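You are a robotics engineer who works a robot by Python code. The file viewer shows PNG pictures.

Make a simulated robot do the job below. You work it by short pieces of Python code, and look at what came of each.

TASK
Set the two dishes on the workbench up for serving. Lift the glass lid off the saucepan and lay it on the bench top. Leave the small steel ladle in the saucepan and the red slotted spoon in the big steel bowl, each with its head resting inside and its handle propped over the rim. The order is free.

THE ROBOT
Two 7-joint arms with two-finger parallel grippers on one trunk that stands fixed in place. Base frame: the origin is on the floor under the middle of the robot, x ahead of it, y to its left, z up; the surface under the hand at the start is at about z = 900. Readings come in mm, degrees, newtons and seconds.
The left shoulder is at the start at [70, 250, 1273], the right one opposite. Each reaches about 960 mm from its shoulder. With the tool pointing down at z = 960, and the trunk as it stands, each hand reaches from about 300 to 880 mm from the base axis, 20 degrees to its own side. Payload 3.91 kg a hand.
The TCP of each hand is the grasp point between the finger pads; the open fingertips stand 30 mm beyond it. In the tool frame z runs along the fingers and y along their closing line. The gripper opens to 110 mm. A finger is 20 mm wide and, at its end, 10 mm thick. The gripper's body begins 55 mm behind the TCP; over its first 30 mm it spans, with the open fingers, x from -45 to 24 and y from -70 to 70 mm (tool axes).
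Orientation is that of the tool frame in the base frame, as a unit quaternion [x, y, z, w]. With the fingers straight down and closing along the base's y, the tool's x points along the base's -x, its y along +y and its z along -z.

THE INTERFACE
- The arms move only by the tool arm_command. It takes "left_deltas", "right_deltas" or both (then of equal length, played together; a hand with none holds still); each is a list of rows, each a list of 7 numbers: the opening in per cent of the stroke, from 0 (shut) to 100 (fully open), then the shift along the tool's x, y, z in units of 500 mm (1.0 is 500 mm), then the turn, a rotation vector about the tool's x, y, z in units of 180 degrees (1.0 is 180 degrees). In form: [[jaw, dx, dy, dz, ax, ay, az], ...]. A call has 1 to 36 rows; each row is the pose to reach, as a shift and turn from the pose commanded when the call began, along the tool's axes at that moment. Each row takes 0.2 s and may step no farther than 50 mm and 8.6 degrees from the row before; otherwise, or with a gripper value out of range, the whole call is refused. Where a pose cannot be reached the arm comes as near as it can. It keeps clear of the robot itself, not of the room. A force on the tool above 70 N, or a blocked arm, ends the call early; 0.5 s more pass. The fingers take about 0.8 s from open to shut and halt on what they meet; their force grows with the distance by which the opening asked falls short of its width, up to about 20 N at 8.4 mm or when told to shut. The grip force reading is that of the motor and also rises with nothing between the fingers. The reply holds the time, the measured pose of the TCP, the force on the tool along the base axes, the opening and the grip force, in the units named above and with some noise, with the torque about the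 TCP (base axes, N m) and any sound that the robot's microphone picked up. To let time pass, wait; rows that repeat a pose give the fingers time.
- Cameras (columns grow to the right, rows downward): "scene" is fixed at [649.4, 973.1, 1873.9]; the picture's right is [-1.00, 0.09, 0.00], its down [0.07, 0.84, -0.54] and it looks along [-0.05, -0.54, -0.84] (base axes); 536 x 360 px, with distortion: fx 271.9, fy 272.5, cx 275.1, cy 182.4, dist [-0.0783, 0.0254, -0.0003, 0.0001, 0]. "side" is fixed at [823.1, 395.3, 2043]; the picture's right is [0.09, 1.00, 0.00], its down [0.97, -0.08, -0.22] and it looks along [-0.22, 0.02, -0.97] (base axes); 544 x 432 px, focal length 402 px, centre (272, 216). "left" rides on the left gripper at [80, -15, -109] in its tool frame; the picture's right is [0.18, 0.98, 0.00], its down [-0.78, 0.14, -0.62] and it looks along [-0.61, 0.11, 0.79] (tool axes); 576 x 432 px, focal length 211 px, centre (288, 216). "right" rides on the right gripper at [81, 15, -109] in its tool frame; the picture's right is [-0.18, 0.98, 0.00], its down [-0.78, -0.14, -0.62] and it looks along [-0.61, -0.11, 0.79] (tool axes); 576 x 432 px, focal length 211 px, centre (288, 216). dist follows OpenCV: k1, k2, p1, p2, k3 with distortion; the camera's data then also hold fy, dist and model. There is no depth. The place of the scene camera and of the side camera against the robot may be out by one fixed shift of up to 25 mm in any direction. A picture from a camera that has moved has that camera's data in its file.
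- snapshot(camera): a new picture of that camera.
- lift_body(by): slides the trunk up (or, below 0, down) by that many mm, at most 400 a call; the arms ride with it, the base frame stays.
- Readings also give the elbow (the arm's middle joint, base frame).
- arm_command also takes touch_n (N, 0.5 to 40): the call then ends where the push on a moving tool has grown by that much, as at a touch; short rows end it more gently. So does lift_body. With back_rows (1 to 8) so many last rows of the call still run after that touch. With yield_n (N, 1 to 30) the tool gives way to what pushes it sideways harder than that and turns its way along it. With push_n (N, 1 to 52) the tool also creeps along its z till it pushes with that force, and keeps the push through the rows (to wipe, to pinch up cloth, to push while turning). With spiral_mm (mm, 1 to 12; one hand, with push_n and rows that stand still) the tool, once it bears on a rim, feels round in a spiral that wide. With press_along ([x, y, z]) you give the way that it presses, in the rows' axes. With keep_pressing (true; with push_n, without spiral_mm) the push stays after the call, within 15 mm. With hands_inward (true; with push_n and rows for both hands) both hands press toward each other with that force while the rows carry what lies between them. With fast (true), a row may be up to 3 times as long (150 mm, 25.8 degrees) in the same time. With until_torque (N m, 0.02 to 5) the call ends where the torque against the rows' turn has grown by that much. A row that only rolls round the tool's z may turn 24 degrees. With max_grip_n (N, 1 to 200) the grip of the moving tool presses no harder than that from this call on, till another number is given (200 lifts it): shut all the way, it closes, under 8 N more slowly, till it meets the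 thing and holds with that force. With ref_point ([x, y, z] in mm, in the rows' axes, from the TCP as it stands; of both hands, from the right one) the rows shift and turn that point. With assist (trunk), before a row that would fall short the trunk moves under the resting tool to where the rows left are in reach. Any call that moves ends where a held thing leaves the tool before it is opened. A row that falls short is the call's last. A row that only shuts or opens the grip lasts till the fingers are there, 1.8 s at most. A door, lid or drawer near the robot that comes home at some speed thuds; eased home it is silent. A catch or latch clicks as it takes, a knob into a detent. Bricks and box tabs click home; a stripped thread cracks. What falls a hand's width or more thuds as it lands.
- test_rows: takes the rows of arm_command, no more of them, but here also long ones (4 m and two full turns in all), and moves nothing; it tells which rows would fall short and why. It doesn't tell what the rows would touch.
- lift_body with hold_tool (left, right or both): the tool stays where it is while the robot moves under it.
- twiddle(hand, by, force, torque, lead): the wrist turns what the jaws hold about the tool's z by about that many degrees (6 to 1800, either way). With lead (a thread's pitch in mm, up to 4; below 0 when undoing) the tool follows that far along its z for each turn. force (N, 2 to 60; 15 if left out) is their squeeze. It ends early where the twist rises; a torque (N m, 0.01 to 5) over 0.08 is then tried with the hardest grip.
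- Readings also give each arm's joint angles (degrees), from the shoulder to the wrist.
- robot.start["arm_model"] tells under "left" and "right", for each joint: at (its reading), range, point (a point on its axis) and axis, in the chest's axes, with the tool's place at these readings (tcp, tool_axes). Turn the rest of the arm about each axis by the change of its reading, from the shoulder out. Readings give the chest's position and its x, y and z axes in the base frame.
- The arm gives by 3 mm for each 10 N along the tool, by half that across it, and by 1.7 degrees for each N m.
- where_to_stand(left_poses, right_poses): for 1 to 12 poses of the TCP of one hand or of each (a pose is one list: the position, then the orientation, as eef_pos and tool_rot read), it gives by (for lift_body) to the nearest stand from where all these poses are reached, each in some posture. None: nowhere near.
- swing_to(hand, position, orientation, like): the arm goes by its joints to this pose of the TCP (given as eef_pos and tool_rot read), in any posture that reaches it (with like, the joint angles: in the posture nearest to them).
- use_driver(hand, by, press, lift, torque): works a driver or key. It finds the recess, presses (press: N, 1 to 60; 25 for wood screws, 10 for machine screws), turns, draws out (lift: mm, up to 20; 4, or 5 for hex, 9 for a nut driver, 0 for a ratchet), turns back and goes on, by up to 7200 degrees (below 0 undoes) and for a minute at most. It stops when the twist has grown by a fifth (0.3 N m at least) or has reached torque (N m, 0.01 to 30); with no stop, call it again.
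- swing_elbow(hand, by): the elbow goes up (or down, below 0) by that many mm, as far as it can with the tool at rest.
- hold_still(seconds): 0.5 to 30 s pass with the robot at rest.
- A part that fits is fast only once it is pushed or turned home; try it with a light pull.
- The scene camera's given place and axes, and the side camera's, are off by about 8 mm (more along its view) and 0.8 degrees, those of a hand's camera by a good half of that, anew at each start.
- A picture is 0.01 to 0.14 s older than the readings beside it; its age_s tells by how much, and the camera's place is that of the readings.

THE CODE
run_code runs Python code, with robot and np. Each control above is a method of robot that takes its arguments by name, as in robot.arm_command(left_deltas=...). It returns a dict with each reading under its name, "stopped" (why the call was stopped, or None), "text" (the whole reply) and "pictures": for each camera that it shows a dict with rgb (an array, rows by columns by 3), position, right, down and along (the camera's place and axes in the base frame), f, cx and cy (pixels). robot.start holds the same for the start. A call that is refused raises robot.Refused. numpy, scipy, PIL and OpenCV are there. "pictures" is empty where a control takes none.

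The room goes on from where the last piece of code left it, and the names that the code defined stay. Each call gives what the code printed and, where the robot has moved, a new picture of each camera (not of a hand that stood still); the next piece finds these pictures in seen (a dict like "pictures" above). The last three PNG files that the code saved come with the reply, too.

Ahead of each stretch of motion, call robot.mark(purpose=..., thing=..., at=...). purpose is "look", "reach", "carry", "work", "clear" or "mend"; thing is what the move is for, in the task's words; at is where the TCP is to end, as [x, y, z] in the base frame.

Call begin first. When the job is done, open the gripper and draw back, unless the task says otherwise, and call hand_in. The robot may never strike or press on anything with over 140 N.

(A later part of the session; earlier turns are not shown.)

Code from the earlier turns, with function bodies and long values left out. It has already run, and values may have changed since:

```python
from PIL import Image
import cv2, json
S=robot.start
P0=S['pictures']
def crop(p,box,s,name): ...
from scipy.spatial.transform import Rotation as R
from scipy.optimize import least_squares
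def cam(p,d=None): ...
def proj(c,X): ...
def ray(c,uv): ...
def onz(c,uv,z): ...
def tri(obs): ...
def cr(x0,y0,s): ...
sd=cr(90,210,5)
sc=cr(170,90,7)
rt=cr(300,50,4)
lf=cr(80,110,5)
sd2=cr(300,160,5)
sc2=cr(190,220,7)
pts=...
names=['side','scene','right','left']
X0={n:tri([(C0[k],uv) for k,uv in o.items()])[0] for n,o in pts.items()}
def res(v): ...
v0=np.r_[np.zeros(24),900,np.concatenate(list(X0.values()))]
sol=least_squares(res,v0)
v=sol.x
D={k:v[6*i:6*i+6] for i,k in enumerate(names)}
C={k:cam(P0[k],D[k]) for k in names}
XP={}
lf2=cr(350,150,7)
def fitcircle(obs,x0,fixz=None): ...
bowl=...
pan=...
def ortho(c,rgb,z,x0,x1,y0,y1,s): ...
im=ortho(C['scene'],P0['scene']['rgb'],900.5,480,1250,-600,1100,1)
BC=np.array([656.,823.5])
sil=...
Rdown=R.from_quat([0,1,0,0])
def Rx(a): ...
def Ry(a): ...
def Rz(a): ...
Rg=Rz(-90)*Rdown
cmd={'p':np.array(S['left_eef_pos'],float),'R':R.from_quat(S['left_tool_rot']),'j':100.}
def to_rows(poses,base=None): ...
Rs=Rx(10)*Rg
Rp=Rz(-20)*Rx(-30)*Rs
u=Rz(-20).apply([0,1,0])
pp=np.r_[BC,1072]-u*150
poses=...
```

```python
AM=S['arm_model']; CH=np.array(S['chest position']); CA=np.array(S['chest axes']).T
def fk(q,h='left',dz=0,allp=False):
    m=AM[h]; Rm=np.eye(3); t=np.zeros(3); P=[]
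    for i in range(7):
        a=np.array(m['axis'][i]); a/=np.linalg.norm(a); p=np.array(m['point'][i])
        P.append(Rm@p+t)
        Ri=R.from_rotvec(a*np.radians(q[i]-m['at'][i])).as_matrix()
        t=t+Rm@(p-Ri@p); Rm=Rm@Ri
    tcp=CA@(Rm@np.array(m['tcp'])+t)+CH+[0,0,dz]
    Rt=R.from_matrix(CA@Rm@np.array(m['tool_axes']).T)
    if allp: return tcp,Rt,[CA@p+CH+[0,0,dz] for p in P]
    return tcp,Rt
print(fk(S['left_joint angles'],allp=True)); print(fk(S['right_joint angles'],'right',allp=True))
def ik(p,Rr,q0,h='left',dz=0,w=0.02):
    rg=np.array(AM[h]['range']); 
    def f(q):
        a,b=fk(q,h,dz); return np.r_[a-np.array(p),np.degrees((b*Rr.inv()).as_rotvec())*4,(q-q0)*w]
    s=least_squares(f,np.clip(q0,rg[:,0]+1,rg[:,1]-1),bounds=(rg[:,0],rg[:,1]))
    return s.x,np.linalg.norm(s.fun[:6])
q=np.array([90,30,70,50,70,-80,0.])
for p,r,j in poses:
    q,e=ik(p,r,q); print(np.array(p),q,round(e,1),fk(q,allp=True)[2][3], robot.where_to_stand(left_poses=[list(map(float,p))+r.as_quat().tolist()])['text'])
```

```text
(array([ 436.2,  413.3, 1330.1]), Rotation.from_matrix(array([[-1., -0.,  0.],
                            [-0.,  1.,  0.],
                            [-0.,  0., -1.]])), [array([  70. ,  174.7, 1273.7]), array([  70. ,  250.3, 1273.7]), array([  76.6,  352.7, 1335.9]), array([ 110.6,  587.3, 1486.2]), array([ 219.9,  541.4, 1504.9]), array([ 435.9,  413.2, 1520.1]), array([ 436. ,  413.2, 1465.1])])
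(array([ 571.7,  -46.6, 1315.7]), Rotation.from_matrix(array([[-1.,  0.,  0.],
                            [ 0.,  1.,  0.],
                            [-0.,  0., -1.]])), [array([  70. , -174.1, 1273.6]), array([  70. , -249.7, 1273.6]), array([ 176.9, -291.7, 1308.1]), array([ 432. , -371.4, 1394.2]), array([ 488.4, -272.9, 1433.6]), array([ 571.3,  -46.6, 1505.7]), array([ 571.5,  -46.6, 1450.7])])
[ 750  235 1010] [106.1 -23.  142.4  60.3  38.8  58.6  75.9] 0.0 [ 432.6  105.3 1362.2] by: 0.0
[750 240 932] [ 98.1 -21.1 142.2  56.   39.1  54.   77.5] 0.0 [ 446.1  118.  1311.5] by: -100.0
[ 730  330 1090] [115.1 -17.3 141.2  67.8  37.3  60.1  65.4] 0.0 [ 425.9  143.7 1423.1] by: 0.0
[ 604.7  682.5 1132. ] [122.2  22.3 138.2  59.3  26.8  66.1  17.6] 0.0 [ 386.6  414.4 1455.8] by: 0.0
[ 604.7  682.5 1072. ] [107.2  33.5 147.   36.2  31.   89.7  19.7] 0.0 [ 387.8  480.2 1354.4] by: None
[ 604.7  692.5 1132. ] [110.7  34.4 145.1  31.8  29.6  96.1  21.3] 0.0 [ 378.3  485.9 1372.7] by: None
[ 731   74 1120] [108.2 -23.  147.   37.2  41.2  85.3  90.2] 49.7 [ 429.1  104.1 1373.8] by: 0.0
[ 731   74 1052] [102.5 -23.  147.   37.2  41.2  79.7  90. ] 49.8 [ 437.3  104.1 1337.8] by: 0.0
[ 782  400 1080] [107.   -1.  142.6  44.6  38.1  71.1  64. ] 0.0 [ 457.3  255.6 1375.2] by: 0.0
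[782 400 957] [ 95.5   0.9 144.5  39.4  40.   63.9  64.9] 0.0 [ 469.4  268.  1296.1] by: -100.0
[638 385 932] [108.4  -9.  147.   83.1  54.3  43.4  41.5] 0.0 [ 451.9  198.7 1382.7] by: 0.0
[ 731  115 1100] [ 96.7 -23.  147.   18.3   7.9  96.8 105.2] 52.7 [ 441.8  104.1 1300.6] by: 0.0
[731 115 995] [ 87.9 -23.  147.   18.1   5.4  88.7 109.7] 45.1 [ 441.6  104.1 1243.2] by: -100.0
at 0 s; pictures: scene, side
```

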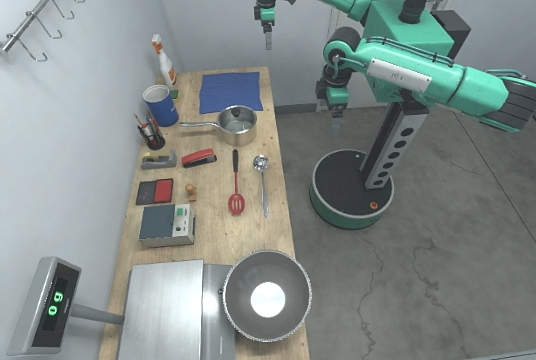

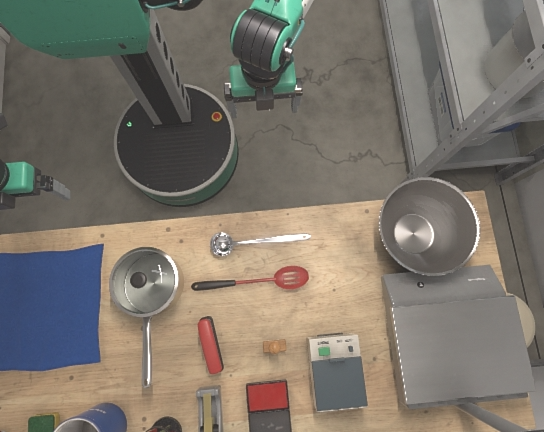

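```python
q=np.array([90,25,-95,60,110,-80,0.])
for p,r,j in [([735,260,1130],Rs,100)]+poses:
    q,e=ik(p,r,q); print(np.array(p),q,round(e,1),fk(q,allp=True)[2][3])
qa=np.array(S['left_joint angles']); qb,_=ik([735,250,1130],Rs,np.array([90,25,-95,60,110,-80,0.]))
print(qb)
for s in np.linspace(0,1,11):
    a,b,P=fk(qa+(qb-qa)*s,allp=True); print(round(s,1),a,b.apply([0,0,1])*100,b.apply([1,0,0])*100,P[3])
```

```text
[ 735  260 1130] [ 101.3   28.9 -104.5   66.3   94.6  -91.7  -54.2] 0.0 [ 423.6  426.5 1339.3]
[ 750  235 1010] [  91.6   23.8 -106.7   60.3   91.2  -82.7  -53.3] 0.0 [ 443.7  394.  1278.3]
[750 240 932] [  85.3   22.1 -108.2   56.    89.2  -76.7  -54.3] 0.0 [ 446.   383.1 1236.6]
[ 730  330 1090] [  98.8   35.5 -106.    67.8   92.2  -87.9  -58.7] 0.0 [ 403.6  467.  1319.8]
[ 604.7  682.5 1132. ] [ 103.3   66.8 -103.4   59.2   95.   -91.7 -118.1] 0.0 [ 241.5  610.4 1309.4]
[ 604.7  682.5 1072. ] [  90.9   58.8  -98.3   36.2  111.1  -99.5 -132.1] 0.0 [ 294.3  582.  1274.4]
[ 604.7  692.5 1132. ] [  96.9   57.2  -98.8   31.8  108.9 -105.7 -133.4] 0.0 [ 302.1  575.7 1298.6]
[ 731   74 1120] [  98.3   13.7 -100.3   60.6  101.1  -86.8  -44.1] 0.0 [ 459.7  325.7 1326.8]
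[ 731   74 1052] [  93.4   13.5 -102.3   60.7   98.6  -81.7  -43.8] 0.0 [ 463.   324.8 1292.6]
[ 782  400 1080] [  94.1   32.9 -102.    44.6   99.4  -85.7  -79. ] 0.0 [ 415.9  451.1 1294.5]
[782 400 957] [  84.    30.2 -102.5   39.4   98.8  -76.2  -81.3] 0.0 [ 423.1  434.6 1232.3]
[638 385 932] [  85.3   51.7 -105.8   83.1   89.4  -70.3  -58.1] 0.0 [ 331.8  552.1 1246.8]
[ 731  115 1100] [  98.5    5.8 -109.9   55.5   87.5 -101.5  -43.6] 0.0 [ 466.4  272.  1326. ]
[731 115 995] [  90.2    4.  -112.8   52.2   84.1  -94.5  -41.8] 0.0 [ 470.3  260.2 1267.2]
[ 101.3   27.9 -104.4   66.1   94.8  -91.8  -53.4]
0.0 [ 436.2  413.3 1330.1] [   0.2    0.  -100. ] [-100.    -0.    -0.2] [ 110.6  587.3 1486.2]
0.1 [ 435.9  487.  1306.9] [  5.6 -13.3 -99. ] [-99.8  -3.4  -5.2] [  76.8  619.4 1428.8]
0.2 [ 441.   536.4 1260.6] [  9.1 -26.3 -96.1] [-99.6  -1.9  -8.9] [  65.9  640.5 1363.5]
0.3 [ 459.   554.8 1201.4] [  9.6 -37.9 -92. ] [-99.1   4.7 -12.3] [  79.2  649.9 1299. ]
0.4 [ 491.5  541.4 1142. ] [  6.6 -46.9 -88.1] [-97.3  16.6 -16.2] [ 114.7  647.2 1243.9]
0.5 [ 534.3  500.8 1093.6] [  0.7 -51.6 -85.7] [-92.1  32.9 -20.6] [ 167.5  632.7 1205.5]
0.6 [ 580.3  442.7 1062.6] [ -6.7 -50.5 -86. ] [-81.9  52.1 -24.2] [ 230.8  607.1 1188.8]
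0.7 [ 623.9  378.7 1050.6] [-12.9 -42.8 -89.4] [-65.5  71.4 -24.7] [ 296.   571.7 1196.1]
0.8 [ 663.2  320.4 1056.8] [-15.1 -28.1 -94.8] [-44.   87.8 -19.1] [ 355.   527.7 1226.5]
0.9 [ 699.6  276.4 1082. ] [-11.   -7.4 -99.1] [-20.5  97.7  -5. ] [ 400.3  476.8 1276.2]
1.0 [ 735.  250. 1130.] [  0.   17.4 -98.5] [-0.  98.5 17.4] [ 426.4  420.7 1339.6]
at 0 s; pictures: none, as the robot has not moved
```

```python
from scipy.interpolate import PchipInterpolator
def path(wps,vmax=40,wmax=7.0,base=None,minrows=2):
    """wps: list of (pos,Rot,jaw); smooth curve through them, eased at both ends"""
    b=base or cmd
    W=[(b['p'],b['R'],b['j'])]+[(np.array(p,float),r,j) for p,r,j in wps]
    Y=np.array([np.r_[p,np.degrees((b['R'].inv()*r).as_rotvec()),j] for p,r,j in W])
    def cost(Y): 
        d=np.diff(Y,axis=0); return np.maximum(np.maximum(np.linalg.norm(d[:,:3],axis=1)/vmax,np.linalg.norm(d[:,3:6],axis=1)/wmax),1e-6)
    t=np.r_[0,np.cumsum(cost(Y))]
    f=PchipInterpolator(t,Y); tt=np.linspace(0,t[-1],600); s=np.r_[0,np.cumsum(cost(f(tt)))]
    n=max(minrows,int(np.ceil(s[-1])))
    while True:
        k=np.arange(n); w=np.minimum(1,np.minimum((k+1)*0.4,(n-k)*0.34))
        if w.sum()>=s[-1]: break
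        n+=1
    Z=f(np.interp(np.cumsum(w)/w.sum()*s[-1],s,tt))
    return [(z[:3],b['R']*R.from_rotvec(np.radians(z[3:6])),float(np.clip(z[6],0,100))) for z in Z]
last={}
def show(r):
    print('stopped:',r['stopped'],'t',r['time_s'])
    for k in ['left_eef_pos','left_tool_rot','left_wrist_force','left_moment','left_grip_width','left_finger_force','left_joint angles','left_elbow','right_eef_pos']: print(' ',k,r.get(k))
    for l in r['text'].split('\n'):
        if not l.startswith(('left_','right_','time_s','chest','trunk')): print('  >',l)
def sync(r):
    cmd['p']=np.array(r['left_eef_pos'],float); cmd['R']=R.from_quat(r['left_tool_rot'])
def run(ps,**kw):
    r=robot.arm_command(left_deltas=to_rows(ps),**kw); last.clear(); last.update(r)
    cmd['j']=ps[-1][2]
    if r['stopped']: sync(r)
    else: cmd['p']=np.array(ps[-1][0],float); cmd['R']=ps[-1][1]
    show(r); print('  err',np.array(r['left_eef_pos'])-cmd['p'],np.degrees((R.from_quat(r['left_tool_rot'])*cmd['R'].inv()).as_rotvec()))
    return r
for mid in [None,[520,480,1180],[480,450,1100],[560,520,1250],[450,420,1080]]:
    w=([] if mid is None else [(mid,Rz(-30)*Rdown,80)])+[([748,238,1030],Rs,42)]
    ps=path(w); print(mid,len(ps),robot.test_rows(left_deltas=to_rows(ps))['text'])
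```

```text
None 15 left hand would fall short: row 11, 12, 13, 14, 15 (row 11: joint 1, 2 at its end (1 is at the shoulder); short by 4.0 mm and 1.0 degrees; another posture of the arm reaches the last pose; with assist the robot looks for a place from which the rows are in reach)
[520, 480, 1180] 17 left hand would fall short: row 14, 15, 16, 17 (row 14: joint 1, 2 at its end (1 is at the shoulder); short by 36.0 mm and 5.0 degrees; another posture of the arm reaches the last pose; with assist the robot looks for a place from which the rows are in reach)
[480, 450, 1100] 18 left hand would fall short: row 15, 16, 17, 18 (row 15: joint 1, 2 at its end (1 is at the shoulder); short by 29.0 mm and 4.0 degrees; another posture of the arm reaches the last pose; with assist the robot looks for a place from which the rows are in reach)
[560, 520, 1250] 18 left hand would fall short: row 14, 15, 16, 17, 18 (row 14: joint 1, 2 at its end (1 is at the shoulder); short by 17.0 mm and 2.0 degrees; another posture of the arm reaches the last pose; with assist the robot looks for a place from which the rows are in reach)
[450, 420, 1080] 19 left hand would fall short: row 16, 17, 18, 19 (row 16: joint 1, 2 at its end (1 is at the shoulder); short by 30.0 mm and 4.0 degrees; another posture of the arm reaches the last pose; with assist the robot looks for a place from which the rows are in reach)
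at 0 s; pictures: scene, side
```

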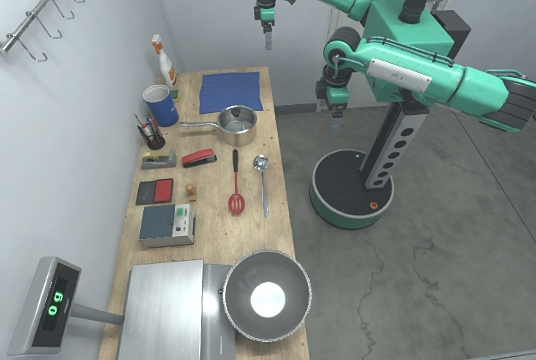

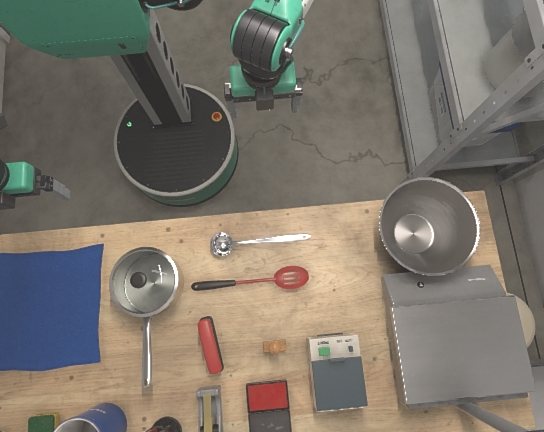

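```python
qb,_=ik([745,240,1075],Rs,np.array([105,25,-110,60,90,-85,-50.]))
print(qb)
for s in np.linspace(0,1,11):
    a,b,P=fk(qa+(qb-qa)*s,allp=True); tips=a+b.apply([[0,65,30],[0,-65,30]]); print(round(s,1),a,tips.ravel(),P[3])
```

```text
[  98.5   25.2 -109.    63.3   95.8  -85.9  -53.4]
0.0 [ 436.2  413.3 1330.1] [ 436.2  478.3 1300.1  436.2  348.3 1300.1] [ 110.6  587.3 1486.2]
0.1 [ 438.2  488.5 1302.3] [ 437.7  548.5 1263.2  442.1  419.9 1282.2] [  77.7  620.2 1426.9]
0.2 [ 445.1  538.3 1250.2] [ 447.2  592.2 1203.1  448.5  467.5 1239.9] [  67.8  641.4 1359.6]
0.3 [ 464.5  555.3 1184.1] [ 471.8  602.7 1131.   462.9  483.7 1182.6] [  82.1  650.1 1293.2]
0.4 [ 497.7  538.4 1117.8] [ 512.2  579.4 1061.   487.   467.8 1122.6] [ 118.6  646.  1236.3]
0.5 [ 540.2  493.2 1062.7] [ 563.3  528.1 1004.7  516.9  425.9 1070.3] [ 172.5  629.6 1196.1]
0.6 [ 584.9  430.4 1025.3] [ 617.6  459.5  968.6  547.5  369.7 1031.3] [ 236.7  601.6 1177.7]
0.7 [ 627.1  363.4 1007.2] [ 669.4  386.7  954.4  575.9  313.3 1007.1] [ 302.9  563.3 1183.3]
0.8 [ 665.8  304.6 1007.8] [717.3 321.9 961.2 604.1 269.6 998. ] [ 362.9  516.3 1212. ]
0.9 [ 704.2  262.6 1028.6] [ 763.4  273.9  990.   637.6  246.6 1007.8] [ 409.3  462.5 1260.1]
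1.0 [ 745.  240. 1075.] [ 810.   245.2 1045.5  680.   245.2 1045.5] [ 436.8  403.7 1321.8]
at 0 s; pictures: none, as the robot has not moved
```

```python
qb,_=ik([740,235,1130],Rs,np.array([92,25,-92,60,105,-85,-50.]))
print(qb)
robot.mark(purpose='reach',thing='red slotted spoon',at=[750,238,934])
r=robot.swing_to(hand='left',position=[740,235,1130],orientation=Rs.as_quat().tolist(),like=qb.tolist())
show(r); cmd['p']=np.array([740,235,1130.]); cmd['R']=Rs
```

```text
[  99.6   26.2 -101.5   64.4   92.9  -93.3  -53. ]
stopped: None t 4.7
  left_eef_pos [741.8, 236.0, 1128.1]
  left_tool_rot [0.703, 0.706, 0.061, -0.059]
  left_wrist_force [0.0, -0.2, 0.2]
  left_moment [-0.02, 0.0, 0.03]
  left_grip_width 110.0
  left_finger_force 0.1
  left_joint angles [97.8, 27.2, -97.2, 65.7, 89.8, -95.3, -52.2]
  left_elbow [431.7, 413.3, 1320.2]
  right_eef_pos [576.4, -45.8, 1313.9]
at 5 s; pictures: scene, left, side
```

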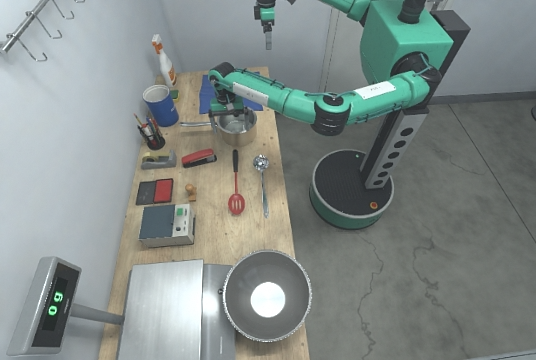

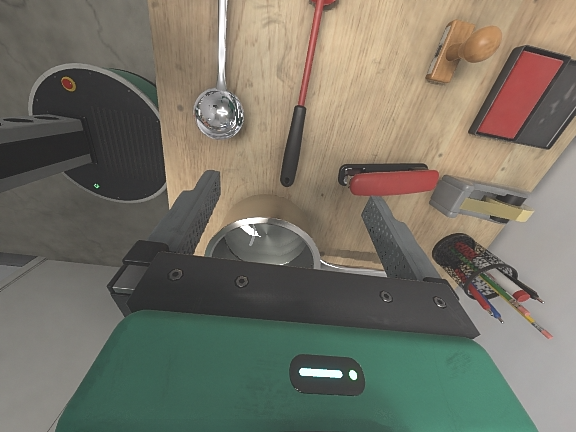

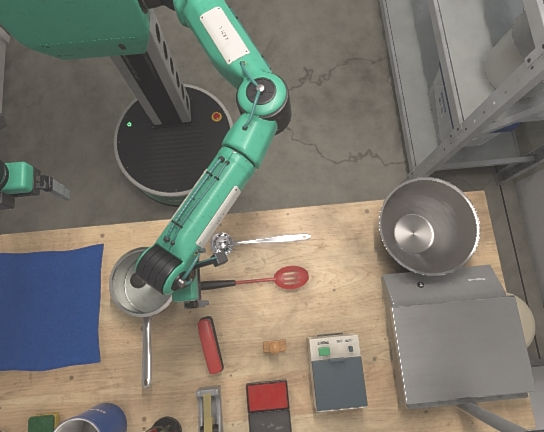

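```python
P1=dict(seen); r1=r
c1=cam(P1['left'],D['left'])
def overlay(p,c,X,box,s,name,col=(0,255,0),rad=3):
    im=np.array(Image.fromarray(p['rgb']).crop(box).resize(((box[2]-box[0])*s,(box[3]-box[1])*s),Image.BICUBIC))
    if len(X):
        for u in proj(c,np.array(X)):
            cv2.circle(im,(int((u[0]-box[0])*s),int((u[1]-box[1])*s)),rad,col,1)
    Image.fromarray(im).save(name)
Rm=R.from_quat(r['left_tool_rot']); pm=np.array(r['left_eef_pos'])
tips=[pm+Rm.apply([a,b,30]) for a in (-10,10) for b in (-55,55,-65,65)]
overlay(P1['left'],c1,list(XP.values())+[[749.7,178,910.4]]+tips,(150,0,410,220),5,'a.png')
```

```text
at 5 s; pictures: a.png
```

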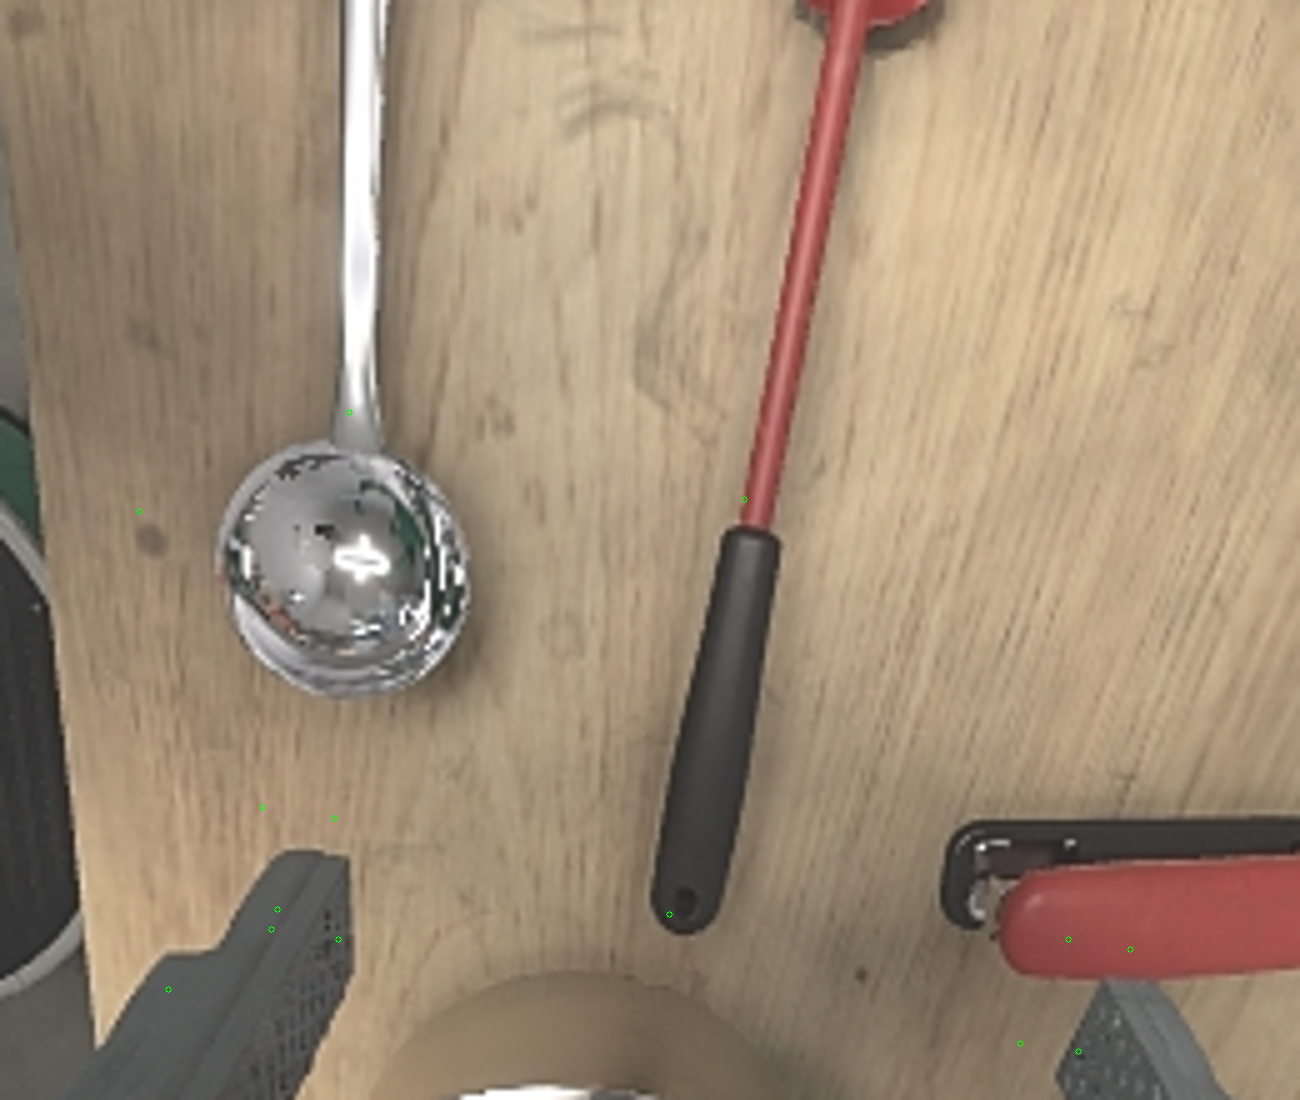

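```python
cR=cam(P0['right']); Rr0=R.from_quat(S['right_tool_rot']); pr0=np.array(S['right_eef_pos'])
overlay(P0['right'],cR,[pr0+Rr0.apply([a,b,30]) for a in (-10,10) for b in (-55,55)],(180,140,420,240),5,'a.png')
overlay(P1['left'],cam(P1['left']),tips,(180,150,420,250),5,'b.png')
overlay(P1['left'],c1,list(XP.values()),(400,0,576,240),4,'c.png')
```

```text
at 5 s; pictures: a.png, b.png, c.png
```

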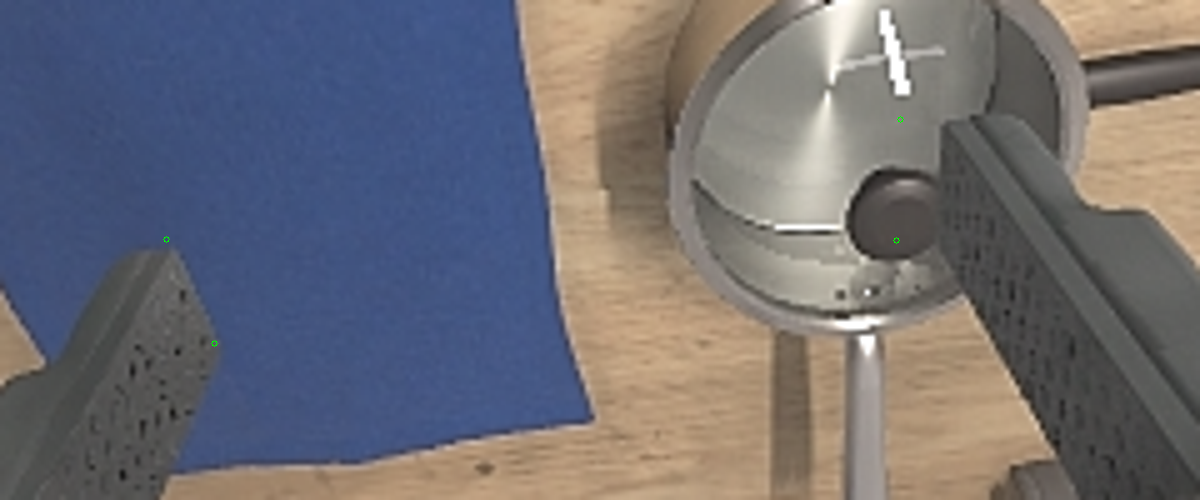

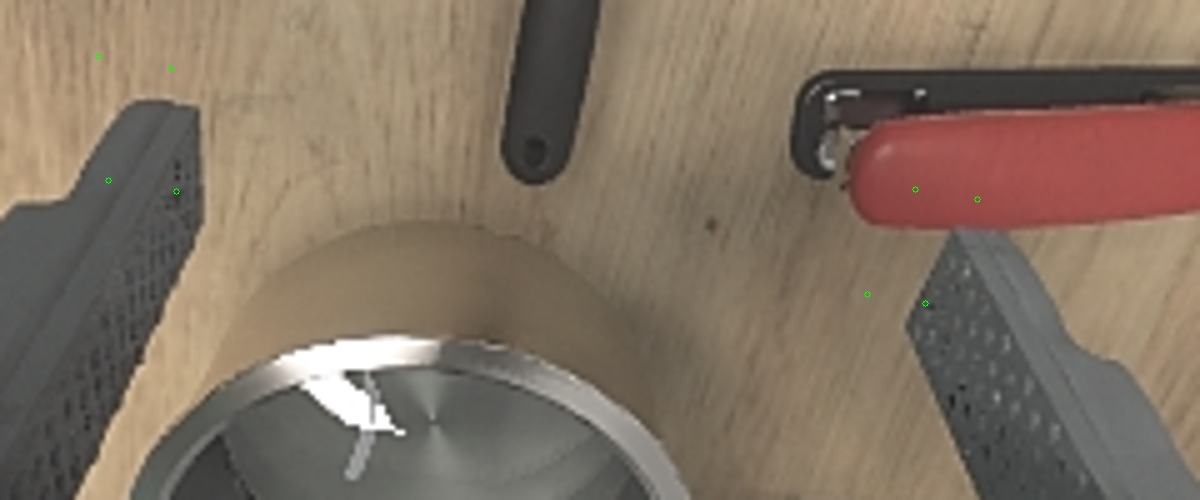

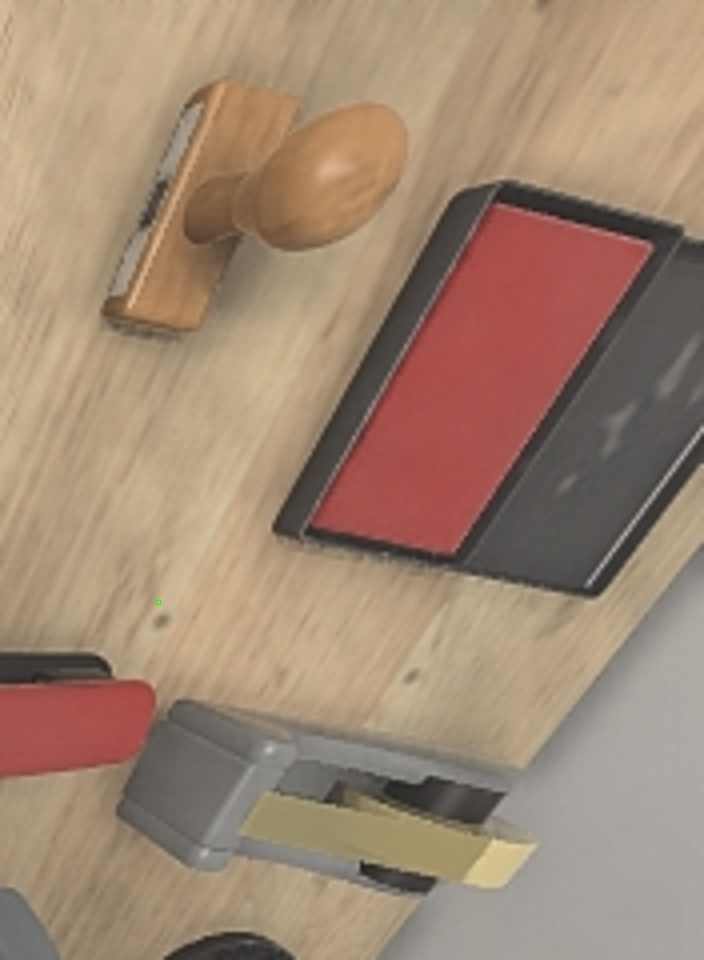

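```python
l1=cr(150,0,5); l1b=cr(180,150,5); l1c=cr(400,0,4); rb=cr(180,140,5)
views={'side':('side',P0['side']),'scene':('scene',P0['scene']),'right':('right',P0['right']),'left':('left',P0['left']),'l1':('left',P1['left'])}
pts['K3']['l1']=l1(151,540); pts['K8']['l1']=l1c(162,622); pts['sj']['l1']=l1(753,533); pts['lneck']['l1']=l1(357,446)
pts['K9']=dict(side=sd(500,510),scene=sc(353,423),l1=l1(861,974))
pts['K7']=dict(side=sd2(335,257),left=lf2(217,161)); pts['Ka']=dict(scene=sc2(788,869),left=lf2(845,235))
pts['send']=dict(side=sd(505,383),scene=sc(457,416),l1=l1(682,935))
pts['pfloor']=dict(side=sd(322,367),right=rt(183,432),l1=l1b(434,423))
pts['bfloor']=dict(side=sd2(568,368),scene=sc2(547,558),left=lf2(402,372))
tipobs={'l1':(pm,Rm,[([10,-55,30],l1b(199,107)),([-10,-55,30],l1b(205,222)),([10,55,30],l1b(950,232)),([-10,55,30],l1b(905,327))]),
 'right':(pr0,Rr0,[([10,-55,30],rb(176,248)),([-10,-55,30],rb(219,346)),([10,55,30],rb(942,121)),([-10,55,30],rb(941,238))])}
def bundle():
    global D,C,XP
    X0=[tri([(cam(views[k][1],D[views[k][0]]),uv) for k,uv in o.items()])[0] for n,o in pts.items()]
    hv=[k for k in views if views[k][0]=='left']; o0=27+6*len(hv)
    def cams(v):
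        cs={}
        for k,(cn,p) in views.items():
            i=names.index(cn); d=v[6*i:6*i+6].copy()
            if k in hv: d+=v[27+6*hv.index(k):33+6*hv.index(k)]
            cs[k]=cam(p,d)
        return cs
    def res(v):
        cs=cams(v); r=[]
        for i,k in enumerate(names):
            sp,sr=(14,0.6) if i<2 else (4,0.45)
            r+=list(v[6*i:6*i+3]/sp)+list(v[6*i+3:6*i+6]/sr)
        for i in range(len(hv)): r+=list(v[27+6*i:30+6*i]/0.8)+list(v[30+6*i:33+6*i]/0.12)
        for j,(n,o) in enumerate(pts.items()):
            X=v[o0+3*j:o0+3+3*j]
            for k,uv in o.items(): r+=list((proj(cs[k],X)[0]-uv)/(0.3 if n[0]=='K' else 0.7))
            if n[0]=='K': r.append((X[2]-v[24])/0.3)
        for k,(p,Rr,ob) in tipobs.items():
            i=names.index(views[k][0]); c=cam(views[k][1],v[6*i:6*i+6])
            for t,uv in ob: r+=list((proj(c,p+Rr.apply([t[0]+np.sign(t[0])*v[25],t[1]+np.sign(t[1])*v[26],t[2]]))[0]-uv)/0.8)
        r+=[(v[24]-900)/8,v[25]/1,v[26]/0.5]
        return np.array(r)
    s=least_squares(res,np.r_[np.zeros(24),900,np.zeros(o0-25),np.concatenate(X0)]); v=s.x
    D={k:v[6*i:6*i+6].copy() for i,k in enumerate(names)}; C=cams(v)
    print(s.cost,v[24:27],{k:np.round(d,2).tolist() for k,d in D.items()},np.round(v[27:o0],2).tolist())
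    print('sd z',np.sqrt(np.linalg.inv(s.jac.T@s.jac)[24,24]))
    XP={n:v[o0+3*j:o0+3+3*j].copy() for j,n in enumerate(pts)}
    for n in pts: print(n,XP[n],round(max(np.abs(proj(C[k],XP[n])[0]-uv).max() for k,uv in pts[n].items()),1))
bundle()
for a,b in [((722,540),(780,545)),((683,720),(757,730)),((663,820),(738,830))]:
    print(onz(C['l1'],l1(*a),910),onz(C['l1'],l1(*b),910))
for a,b in [((342,20),(386,20)),((344,200),(380,200)),((343,350),(375,350))]:
    print(onz(C['l1'],l1(*a),908),onz(C['l1'],l1(*b),908))
```

```text
25.191360606984393 [897.   -0.7   0.5] {'side': [2.12, 2.84, 1.23, 0.07, 0.13, -0.21], 'scene': [3.23, 4.92, 12.07, 0.2, -0.27, -0.55], 'right': [-2.85, -0.73, 6.01, -0.18, 0.21, 0.15], 'left': [-4.19, -6.6, 0.74, 0.43, 0.19, 0.21]} [-0.09, 0.2, -0.22, 0.05, -0.01, 0.02, 0.02, -0.11, 0.09, 0.01, 0.02, -0.03]
sd z 1.8130487026431583
K1 [579.  112.7 897. ] 0.1
K2 [616.9 149.5 897. ] 0.2
K3 [578.5 264.7 897. ] 0.2
K4 [579.8 -77.1 897. ] 0.1
K5 [564.2 463.5 897. ] 0.2
K6 [793.8 570.9 897. ] 0.2
K8 [993.2 268.3 897. ] 0.2
C1 [604.4 -71.8 899.5] 0.5
C2 [927.  -79.5 902.8] 0.3
sj [748.9 297.9 908.6] 0.6
lh [635.7 505.6 897.9] 0.5
knob [ 729.8   69.7 1035.7] 0.2
sneck [750.3 407.5 906.4] 0.5
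stip [745.2 505.  914.5] 1.6
lend [633.7 524.1 898.6] 0.5
lneck [638.9 299.3 907.3] 1.2
K9 [817.4 166.6 897. ] 0.3
K7 [576.7 694.7 897. ] 0.1
Ka [560.7 961.5 897. ] 0.1
send [750.  174.7 908. ] 0.3
pfloor [730.8  70.  902.1] 0.4
bfloor [655.3 818.9 898.5] 0.3
[740.8 294.3 910. ] [757.2 296.  910. ]
[738.5 244.2 910. ] [761.4 245.3 910. ]
[737.6 213.  910. ] [761.8 213.9 910. ]
[632.8 384.5 908. ] [642.9 386.4 908. ]
[634.1 351.3 908. ] [642.8 353.  908. ]
[634.6 320.1 908. ] [642.8 321.6 908. ]
at 5 s; pictures: none, as the robot has not moved
```

```python
r=run(path([([749.6,224,962],Rs,44)]))
```

```text
stopped: None t 7.0
  left_eef_pos [748.6, 223.7, 962.8]
  left_tool_rot [0.703, 0.706, 0.062, -0.061]
  left_wrist_force [-0.5, 0.5, 0.1]
  left_moment [-0.05, 0.01, 0.01]
  left_grip_width 48.8
  left_finger_force 0.0
  left_joint angles [85.0, 23.2, -100.7, 59.9, 84.1, -82.6, -51.5]
  left_elbow [444.7, 389.6, 1238.9]
  right_eef_pos [576.3, -46.1, 1313.8]
  > left joints allow a turn about the tool's z of: [120.0, -220.0]
  err [-1.  -0.3  0.8] [-0.  -0.1  0.2]
at 7 s; pictures: scene, left, side
```

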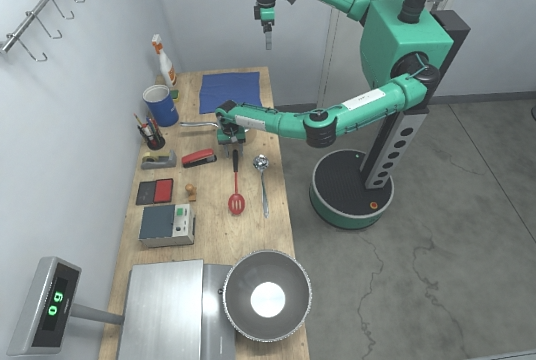

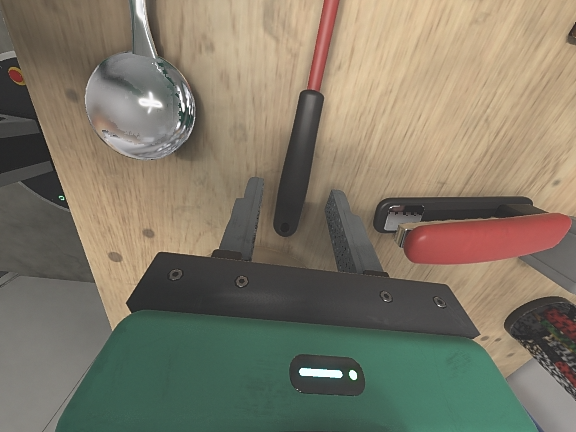

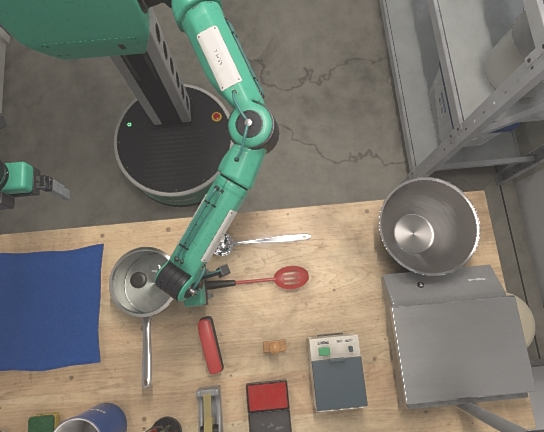

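```python
P2=dict(seen); r2=r
c2=cam(P2['left'],D['left'])
overlay(P2['left'],c2,list(XP.values()),(50,0,350,280),4,'a.png')
overlay(P2['left'],c2,list(XP.values()),(300,80,576,280),4,'b.png')
```

```text
at 7 s; pictures: a.png, b.png
```

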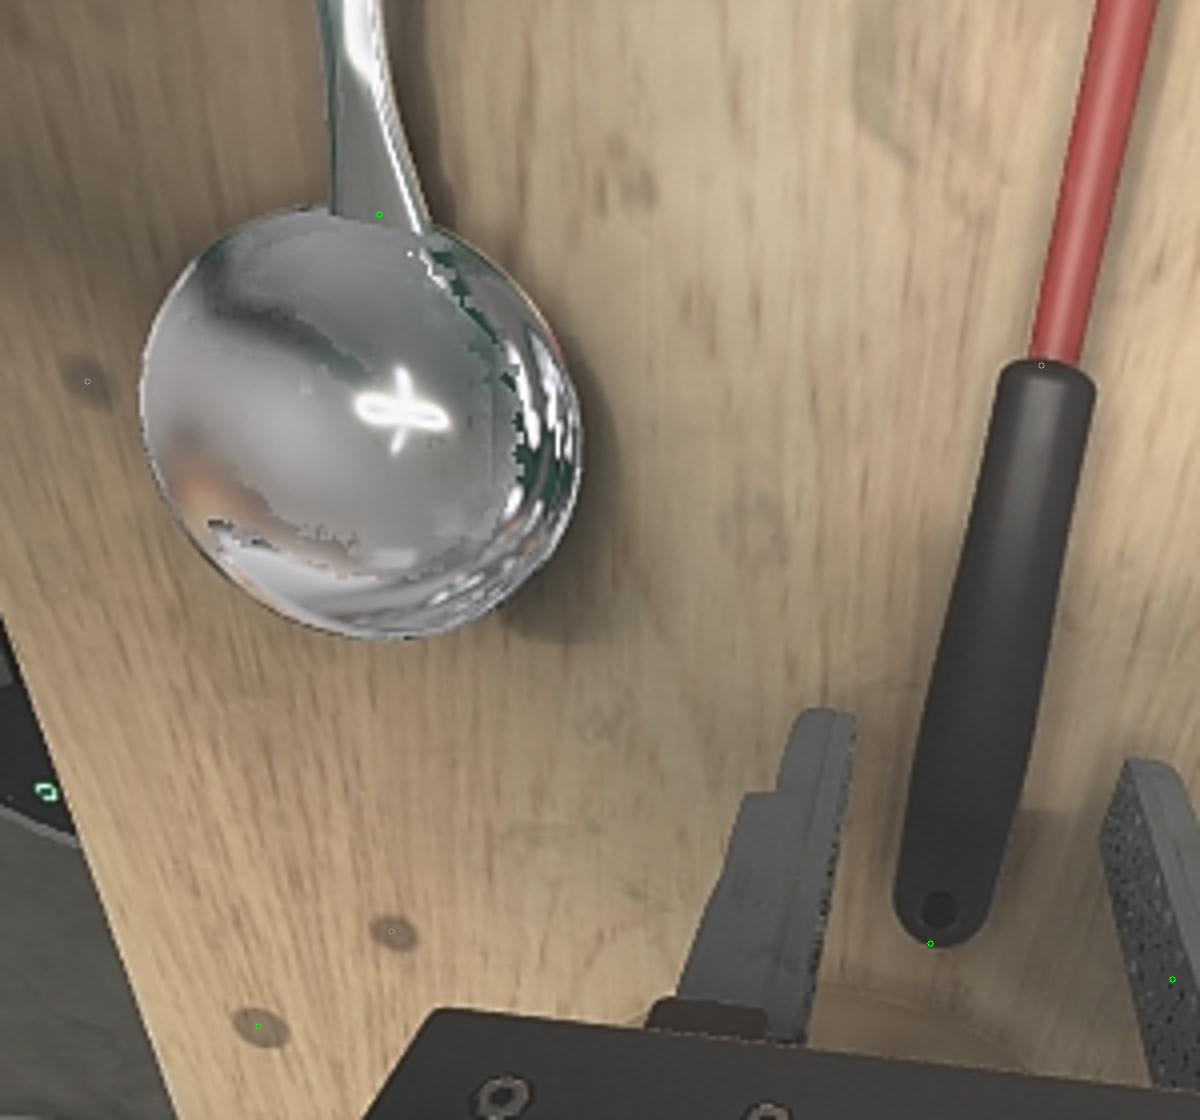

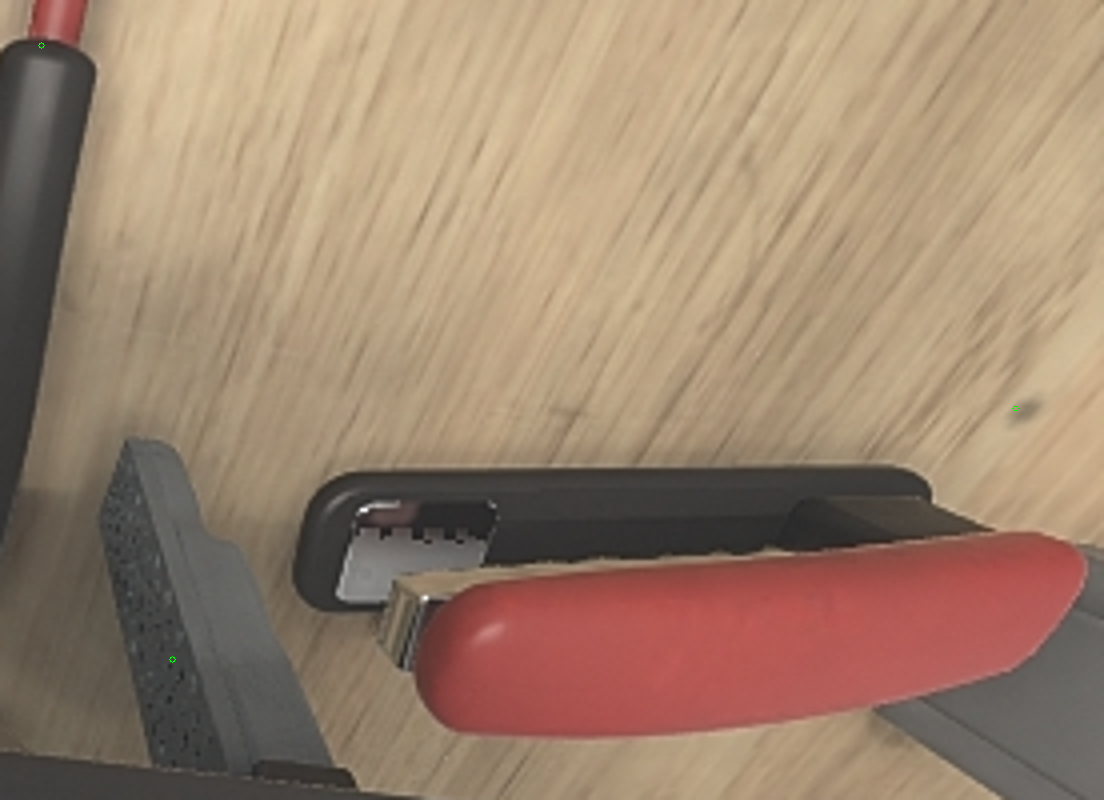

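```python
l2=cr(50,0,4); l2b=cr(300,80,4)
views['l2']=('left',P2['left'])
for n,uv in dict(K3=l2(88,383),K2=l2(394,933),K1=l2(261,1028),K8=l2b(1023,410),sj=l2(1051,372),send=l2(938,946)).items(): pts[n]['l2']=uv
pts['lneck']=dict(l1=l1(357,450),l2=l2(378,222),side=sd(716,168),right=rt(620,200),left=lf(777,308))
bundle()
# ladle cup rim: tilted circle
obs=[(C['l2'],[l2(*p) for p in [(140,395),(200,255),(300,207),(500,272),(583,450),(540,565),(390,640),(230,575)]]),
(C['l1'],[l1(*p) for p in [(217,550),(290,444),(472,580),(355,700),(250,650),(440,490)]]),
(C['right'],[rt(*p) for p in [(600,143),(624,170),(545,287),(590,255)]]),
(C['scene'],[sc(*p) for p in [(582,510),(638,450),(693,508)]]),
(C['side'],[sd(*p) for p in [(601,172),(657,109),(657,234)]]),
(C['left'],[lf(*p) for p in [(715,248),(720,363),(655,290)]])]
def f(p):
    n=Rx(p[4]).apply(Ry(p[5]).apply([0,0,1.])); r=[]
    for c,uvs in obs:
        for uv in uvs:
            d=ray(c,uv); t=((p[:3]-c['pos'])@n)/(d@n); X=c['pos']+d*t; r.append((np.linalg.norm(X-p[:3])-p[3])/(t/c['f']))
    return r
s=least_squares(f,[639,272,928,33,-38,0]); print(s.x,s.fun); cup=s.x
for a,b in [((998,385),(1096,395)),((940,640),(1050,652)),((912,770),(1027,780))]:
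    print(onz(C['l2'],l2(*a),908),onz(C['l2'],l2(*b),908))
```

```text
25.703056945546646 [897.4  -0.7   0.5] {'side': [1.2, 3.11, 0.7, 0.08, 0.09, -0.24], 'scene': [2.88, 4.88, 11.89, 0.2, -0.25, -0.59], 'right': [-2.84, -0.91, 5.96, -0.11, 0.21, 0.11], 'left': [-4.32, -6.94, 0.72, 0.54, 0.17, 0.19]} [-0.26, 0.23, -0.21, 0.04, 0.01, 0.02, 0.24, 0.01, -0.22, -0.0, -0.01, -0.03, -0.33, -0.26, 0.29, 0.02, 0.02, 0.0]
sd z 1.4197995223117925
K1 [579.5 112.8 897.4] 0.1
K2 [617.5 149.5 897.3] 0.2
K3 [579.1 264.5 897.5] 0.2
K4 [580.2 -77.1 897.4] 0.1
K5 [564.9 463.5 897.4] 0.1
K6 [794.7 570.8 897.4] 0.3
K8 [993.8 268.1 897.4] 0.2
C1 [604.8 -71.8 899.7] 0.5
C2 [927.4 -79.7 903.4] 0.3
sj [750.  297.3 908.9] 0.7
lh [636.5 505.5 898.1] 0.5
knob [ 730.2   69.5 1036.1] 0.2
sneck [751.  407.3 906.9] 0.4
stip [745.9 504.9 914.9] 1.6
lend [634.5 524.  898.9] 0.5
lneck [639.6 298.  909.3] 0.4
K9 [817.9 166.4 897.4] 0.3
K7 [577.5 694.6 897.4] 0.1
Ka [561.7 961.4 897.4] 0.1
send [751.1 174.7 908.4] 0.5
pfloor [731.3  69.8 902.7] 0.4
bfloor [656.2 818.8 898.9] 0.3
[639.8 268.7 919.9  33.9 -22.3   0.9] [ 0.1  0.  -0.  -0.4  0.1 -0.5  0.3 -0.6  0.   0.4  0.3  0.5  0.3  0.2
 -0.4 -0.1  0.3 -0.3 -0.2  0.6  0.3  0.1  0.4  0.8  0.1  0.2 -0.6]
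[741.6 293.6 908. ] [759.1 295.2 908. ]
[739.2 247.7 908. ] [761.7 249.2 908. ]
[738.1 219.  908. ] [763.3 220.9 908. ]
at 7 s; pictures: none, as the robot has not moved
```

```python
ZT=897.4; BC=np.array([656.3,818.5]); PC=np.array([730.5,69.8])
r=run(path([([751,228,931],Rs,40)],vmax=12),touch_n=4)
if r['stopped'] is None:
    r=run([(cmd['p'],cmd['R'],0)])
```

```text
stopped: None t 8.8
  left_eef_pos [751.9, 228.8, 932.4]
  left_tool_rot [0.704, 0.705, 0.061, -0.061]
  left_wrist_force [0.9, -1.1, 0.2]
  left_moment [0.0, 0.02, -0.01]
  left_grip_width 46.0
  left_finger_force 0.1
  left_joint angles [82.4, 22.5, -100.7, 57.2, 83.0, -80.5, -52.8]
  left_elbow [443.0, 387.3, 1221.4]
  right_eef_pos [576.3, -45.9, 1313.8]
  > left joints allow a turn about the tool's z of: [110.0, -220.0]
  err [0.9 0.8 1.4] [-0.1 -0.   0.1]
stopped: None t 9.6
  left_eef_pos [751.8, 228.9, 932.6]
  left_tool_rot [0.704, 0.705, 0.06, -0.061]
  left_wrist_force [-0.4, 0.0, -0.4]
  left_moment [-0.03, 0.0, -0.01]
  left_grip_width 23.9
  left_finger_force 20.4
  left_joint angles [82.3, 22.5, -100.6, 57.2, 83.0, -80.5, -52.9]
  left_elbow [443.0, 387.3, 1221.4]
  right_eef_pos [576.4, -46.0, 1313.7]
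  > left joints allow a turn about the tool's z of: [110.0, -220.0]
  err [0.8 0.9 1.6] [-0.2  0.1  0.1]
at 10 s; pictures: scene, left, side
```

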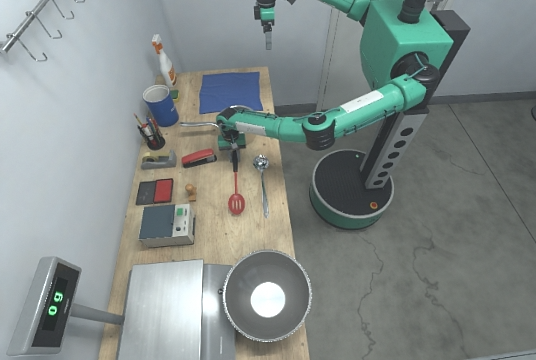

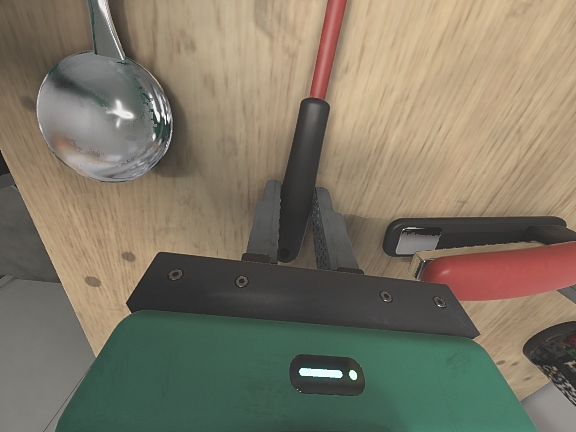

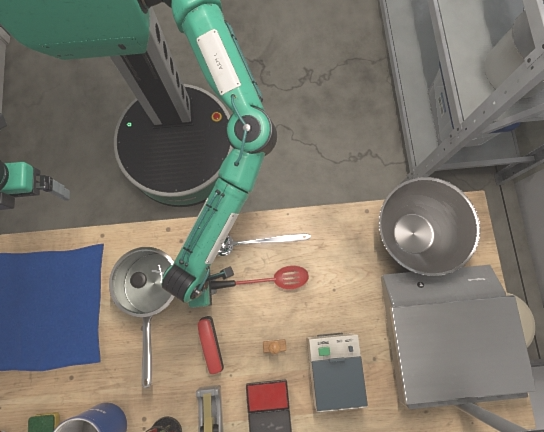

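```python
P3=dict(seen)
gp=np.array(r['left_eef_pos']); gR=R.from_quat(r['left_tool_rot'])
# spoon model in the world at grasp
head=[]
for rr in np.linspace(0,1,8):
    for a in np.linspace(0,2*np.pi,36,endpoint=False):
        y=456+49*rr*np.cos(a); head.append([749+33*rr*np.sin(a),y,907+(y-407)*8/98-1.5-11.5*(1-rr**2)])
head=np.array(head)
ys=np.arange(175,407,2.); under=np.c_[np.full(len(ys),750.5),ys,np.interp(ys,[175,185,215,296,298,407],[905,899,897.5,901.5,904.5,903.5])]
totool=lambda X:gR.inv().apply(np.array(X)-gp)
headT,underT=totool(head),totool(under); tipT=totool([748,505,914]); keyT=totool([XP['sj'],XP['sneck'],[748,505,914.5],XP['send']])
def bowlclear(X):
    rr=np.linalg.norm(X[:,:2]-BC,axis=1); z=X[:,2]-899
    rw=57.6+66*np.sin(np.pi/2*np.clip(z,0,124)/124); sl=66*np.pi/2/124*np.cos(np.pi/2*np.clip(z,0,124)/124)
    d=np.where((z<121)&(rr<rw+4),np.minimum(z,(rw-rr)/np.hypot(1,sl)),999)
    return np.minimum(d,np.hypot(rr-126.5,z-123)-3.5)
def spose(yaw,pitch,rt_,zt_,roll=0):
    Rr=Rz(yaw)*Rx(-pitch)*Ry(roll)*gR; tip=np.r_[BC,899+zt_]+Rz(yaw).apply([0,rt_,0])
    return tip-Rr.apply(tipT),Rr
for zt_,rt_ in [(1,57),(6,61),(12,66)]:
  for pitch in [33,34,35,36,37,38,39]:
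    p,Rr=spose(-22,pitch,rt_,zt_); cl=bowlclear(p+Rr.apply(underT))
    q,e=ik(p-[4,2,-2],Rr,np.array([90.9,58.8,-98.3,36.2,111.1,-99.5,-132.1]))
    print(zt_,pitch,p,'head',bowlclear(p+Rr.apply(headT)).min().round(1),'rim',cl.min().round(1),ys[cl.argmin()],q,round(e,1))
```

```text
1 33 [ 598.2  664.6 1066. ] head 0.6 rim -1.7 297.0 [  90.3   61.   -97.8   41.8  113.1 -100.5 -130.5] 0.0
1 34 [ 599.3  667.3 1069.8] head 0.6 rim -3.4 293.0 [  90.3   60.   -97.6   39.2  113.6 -102.  -131.8] 0.0
1 35 [ 600.4  670.1 1073.6] head 0.6 rim -2.6 291.0 [  90.3   58.8  -97.5   36.3  114.  -103.5 -133.1] 0.0
1 36 [ 601.6  673.  1077.3] head 0.6 rim -3.5 287.0 [  90.2   57.5  -97.3   33.1  114.3 -105.2 -134.6] 0.0
1 37 [ 602.8  675.9 1081. ] head 0.6 rim -3.4 285.0 [  90.1   56.   -97.1   29.5  114.5 -106.9 -136.4] 0.0
1 38 [ 604.   678.8 1084.6] head 0.6 rim 0.3 285.0 [  90.    54.1  -97.    25.1  114.5 -108.8 -138.5] 0.0
1 39 [ 605.2  681.8 1088.2] head 0.6 rim 4.1 285.0 [  89.7   51.5  -96.8   19.3  114.3 -111.  -141.3] 0.0
6 33 [ 599.7  668.3 1071. ] head 1.2 rim -2.6 291.0 [  90.7   60.3  -97.8   40.2  112.9 -101.3 -131.3] 0.0
6 34 [ 600.8  671.  1074.8] head 1.2 rim -3.6 287.0 [  90.7   59.2  -97.6   37.4  113.3 -102.8 -132.6] 0.0
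6 35 [ 601.9  673.8 1078.6] head 1.2 rim -2.0 285.0 [  90.7   58.   -97.5   34.3  113.7 -104.4 -134.1] 0.0
6 36 [ 603.1  676.7 1082.3] head 1.2 rim -1.0 285.0 [  90.6   56.5  -97.3   30.9  113.9 -106.1 -135.8] 0.0
6 37 [ 604.3  679.6 1086. ] head 1.2 rim 2.8 285.0 [  90.5   54.8  -97.2   26.8  114.  -107.9 -137.7] 0.0
6 38 [ 605.5  682.5 1089.6] head 1.2 rim 6.7 285.0 [  90.3   52.6  -97.1   21.7  114.  -109.9 -140.2] 0.0
6 39 [ 606.7  685.5 1093.2] head 1.2 rim 10.5 285.0 [  89.8   49.   -97.1   13.7  113.4 -112.5 -144.2] 0.0
12 33 [ 601.6  673.  1077. ] head 1.2 rim -2.1 283.0 [  91.2   59.5  -97.8   37.9  112.6 -102.3 -132.4] 0.0
12 34 [ 602.7  675.7 1080.8] head 1.2 rim -1.0 283.0 [  91.2   58.2  -97.7   34.9  113.  -103.9 -133.9] 0.0
12 35 [ 603.8  678.5 1084.6] head 1.2 rim 2.9 283.0 [  91.1   56.8  -97.6   31.6  113.3 -105.5 -135.5] 0.0
12 36 [ 605.   681.3 1088.3] head 1.2 rim 6.7 283.0 [  91.    55.2  -97.4   27.7  113.4 -107.3 -137.4] 0.0
12 37 [ 606.1  684.2 1092. ] head 1.2 rim 10.6 283.0 [  90.8   53.1  -97.3   22.8  113.5 -109.2 -139.8] 0.0
12 38 [ 607.3  687.2 1095.6] head 1.2 rim 14.5 285.0 [  90.5   49.9  -97.3   15.8  113.1 -111.6 -143.3] 0.0
12 39 [ 608.6  690.2 1099.2] head 1.2 rim 18.3 285.0 [  89.9   45.5  -97.5    6.1  112.3 -114.2 -148.3] 2.2
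at 10 s; pictures: none, as the robot has not moved
```

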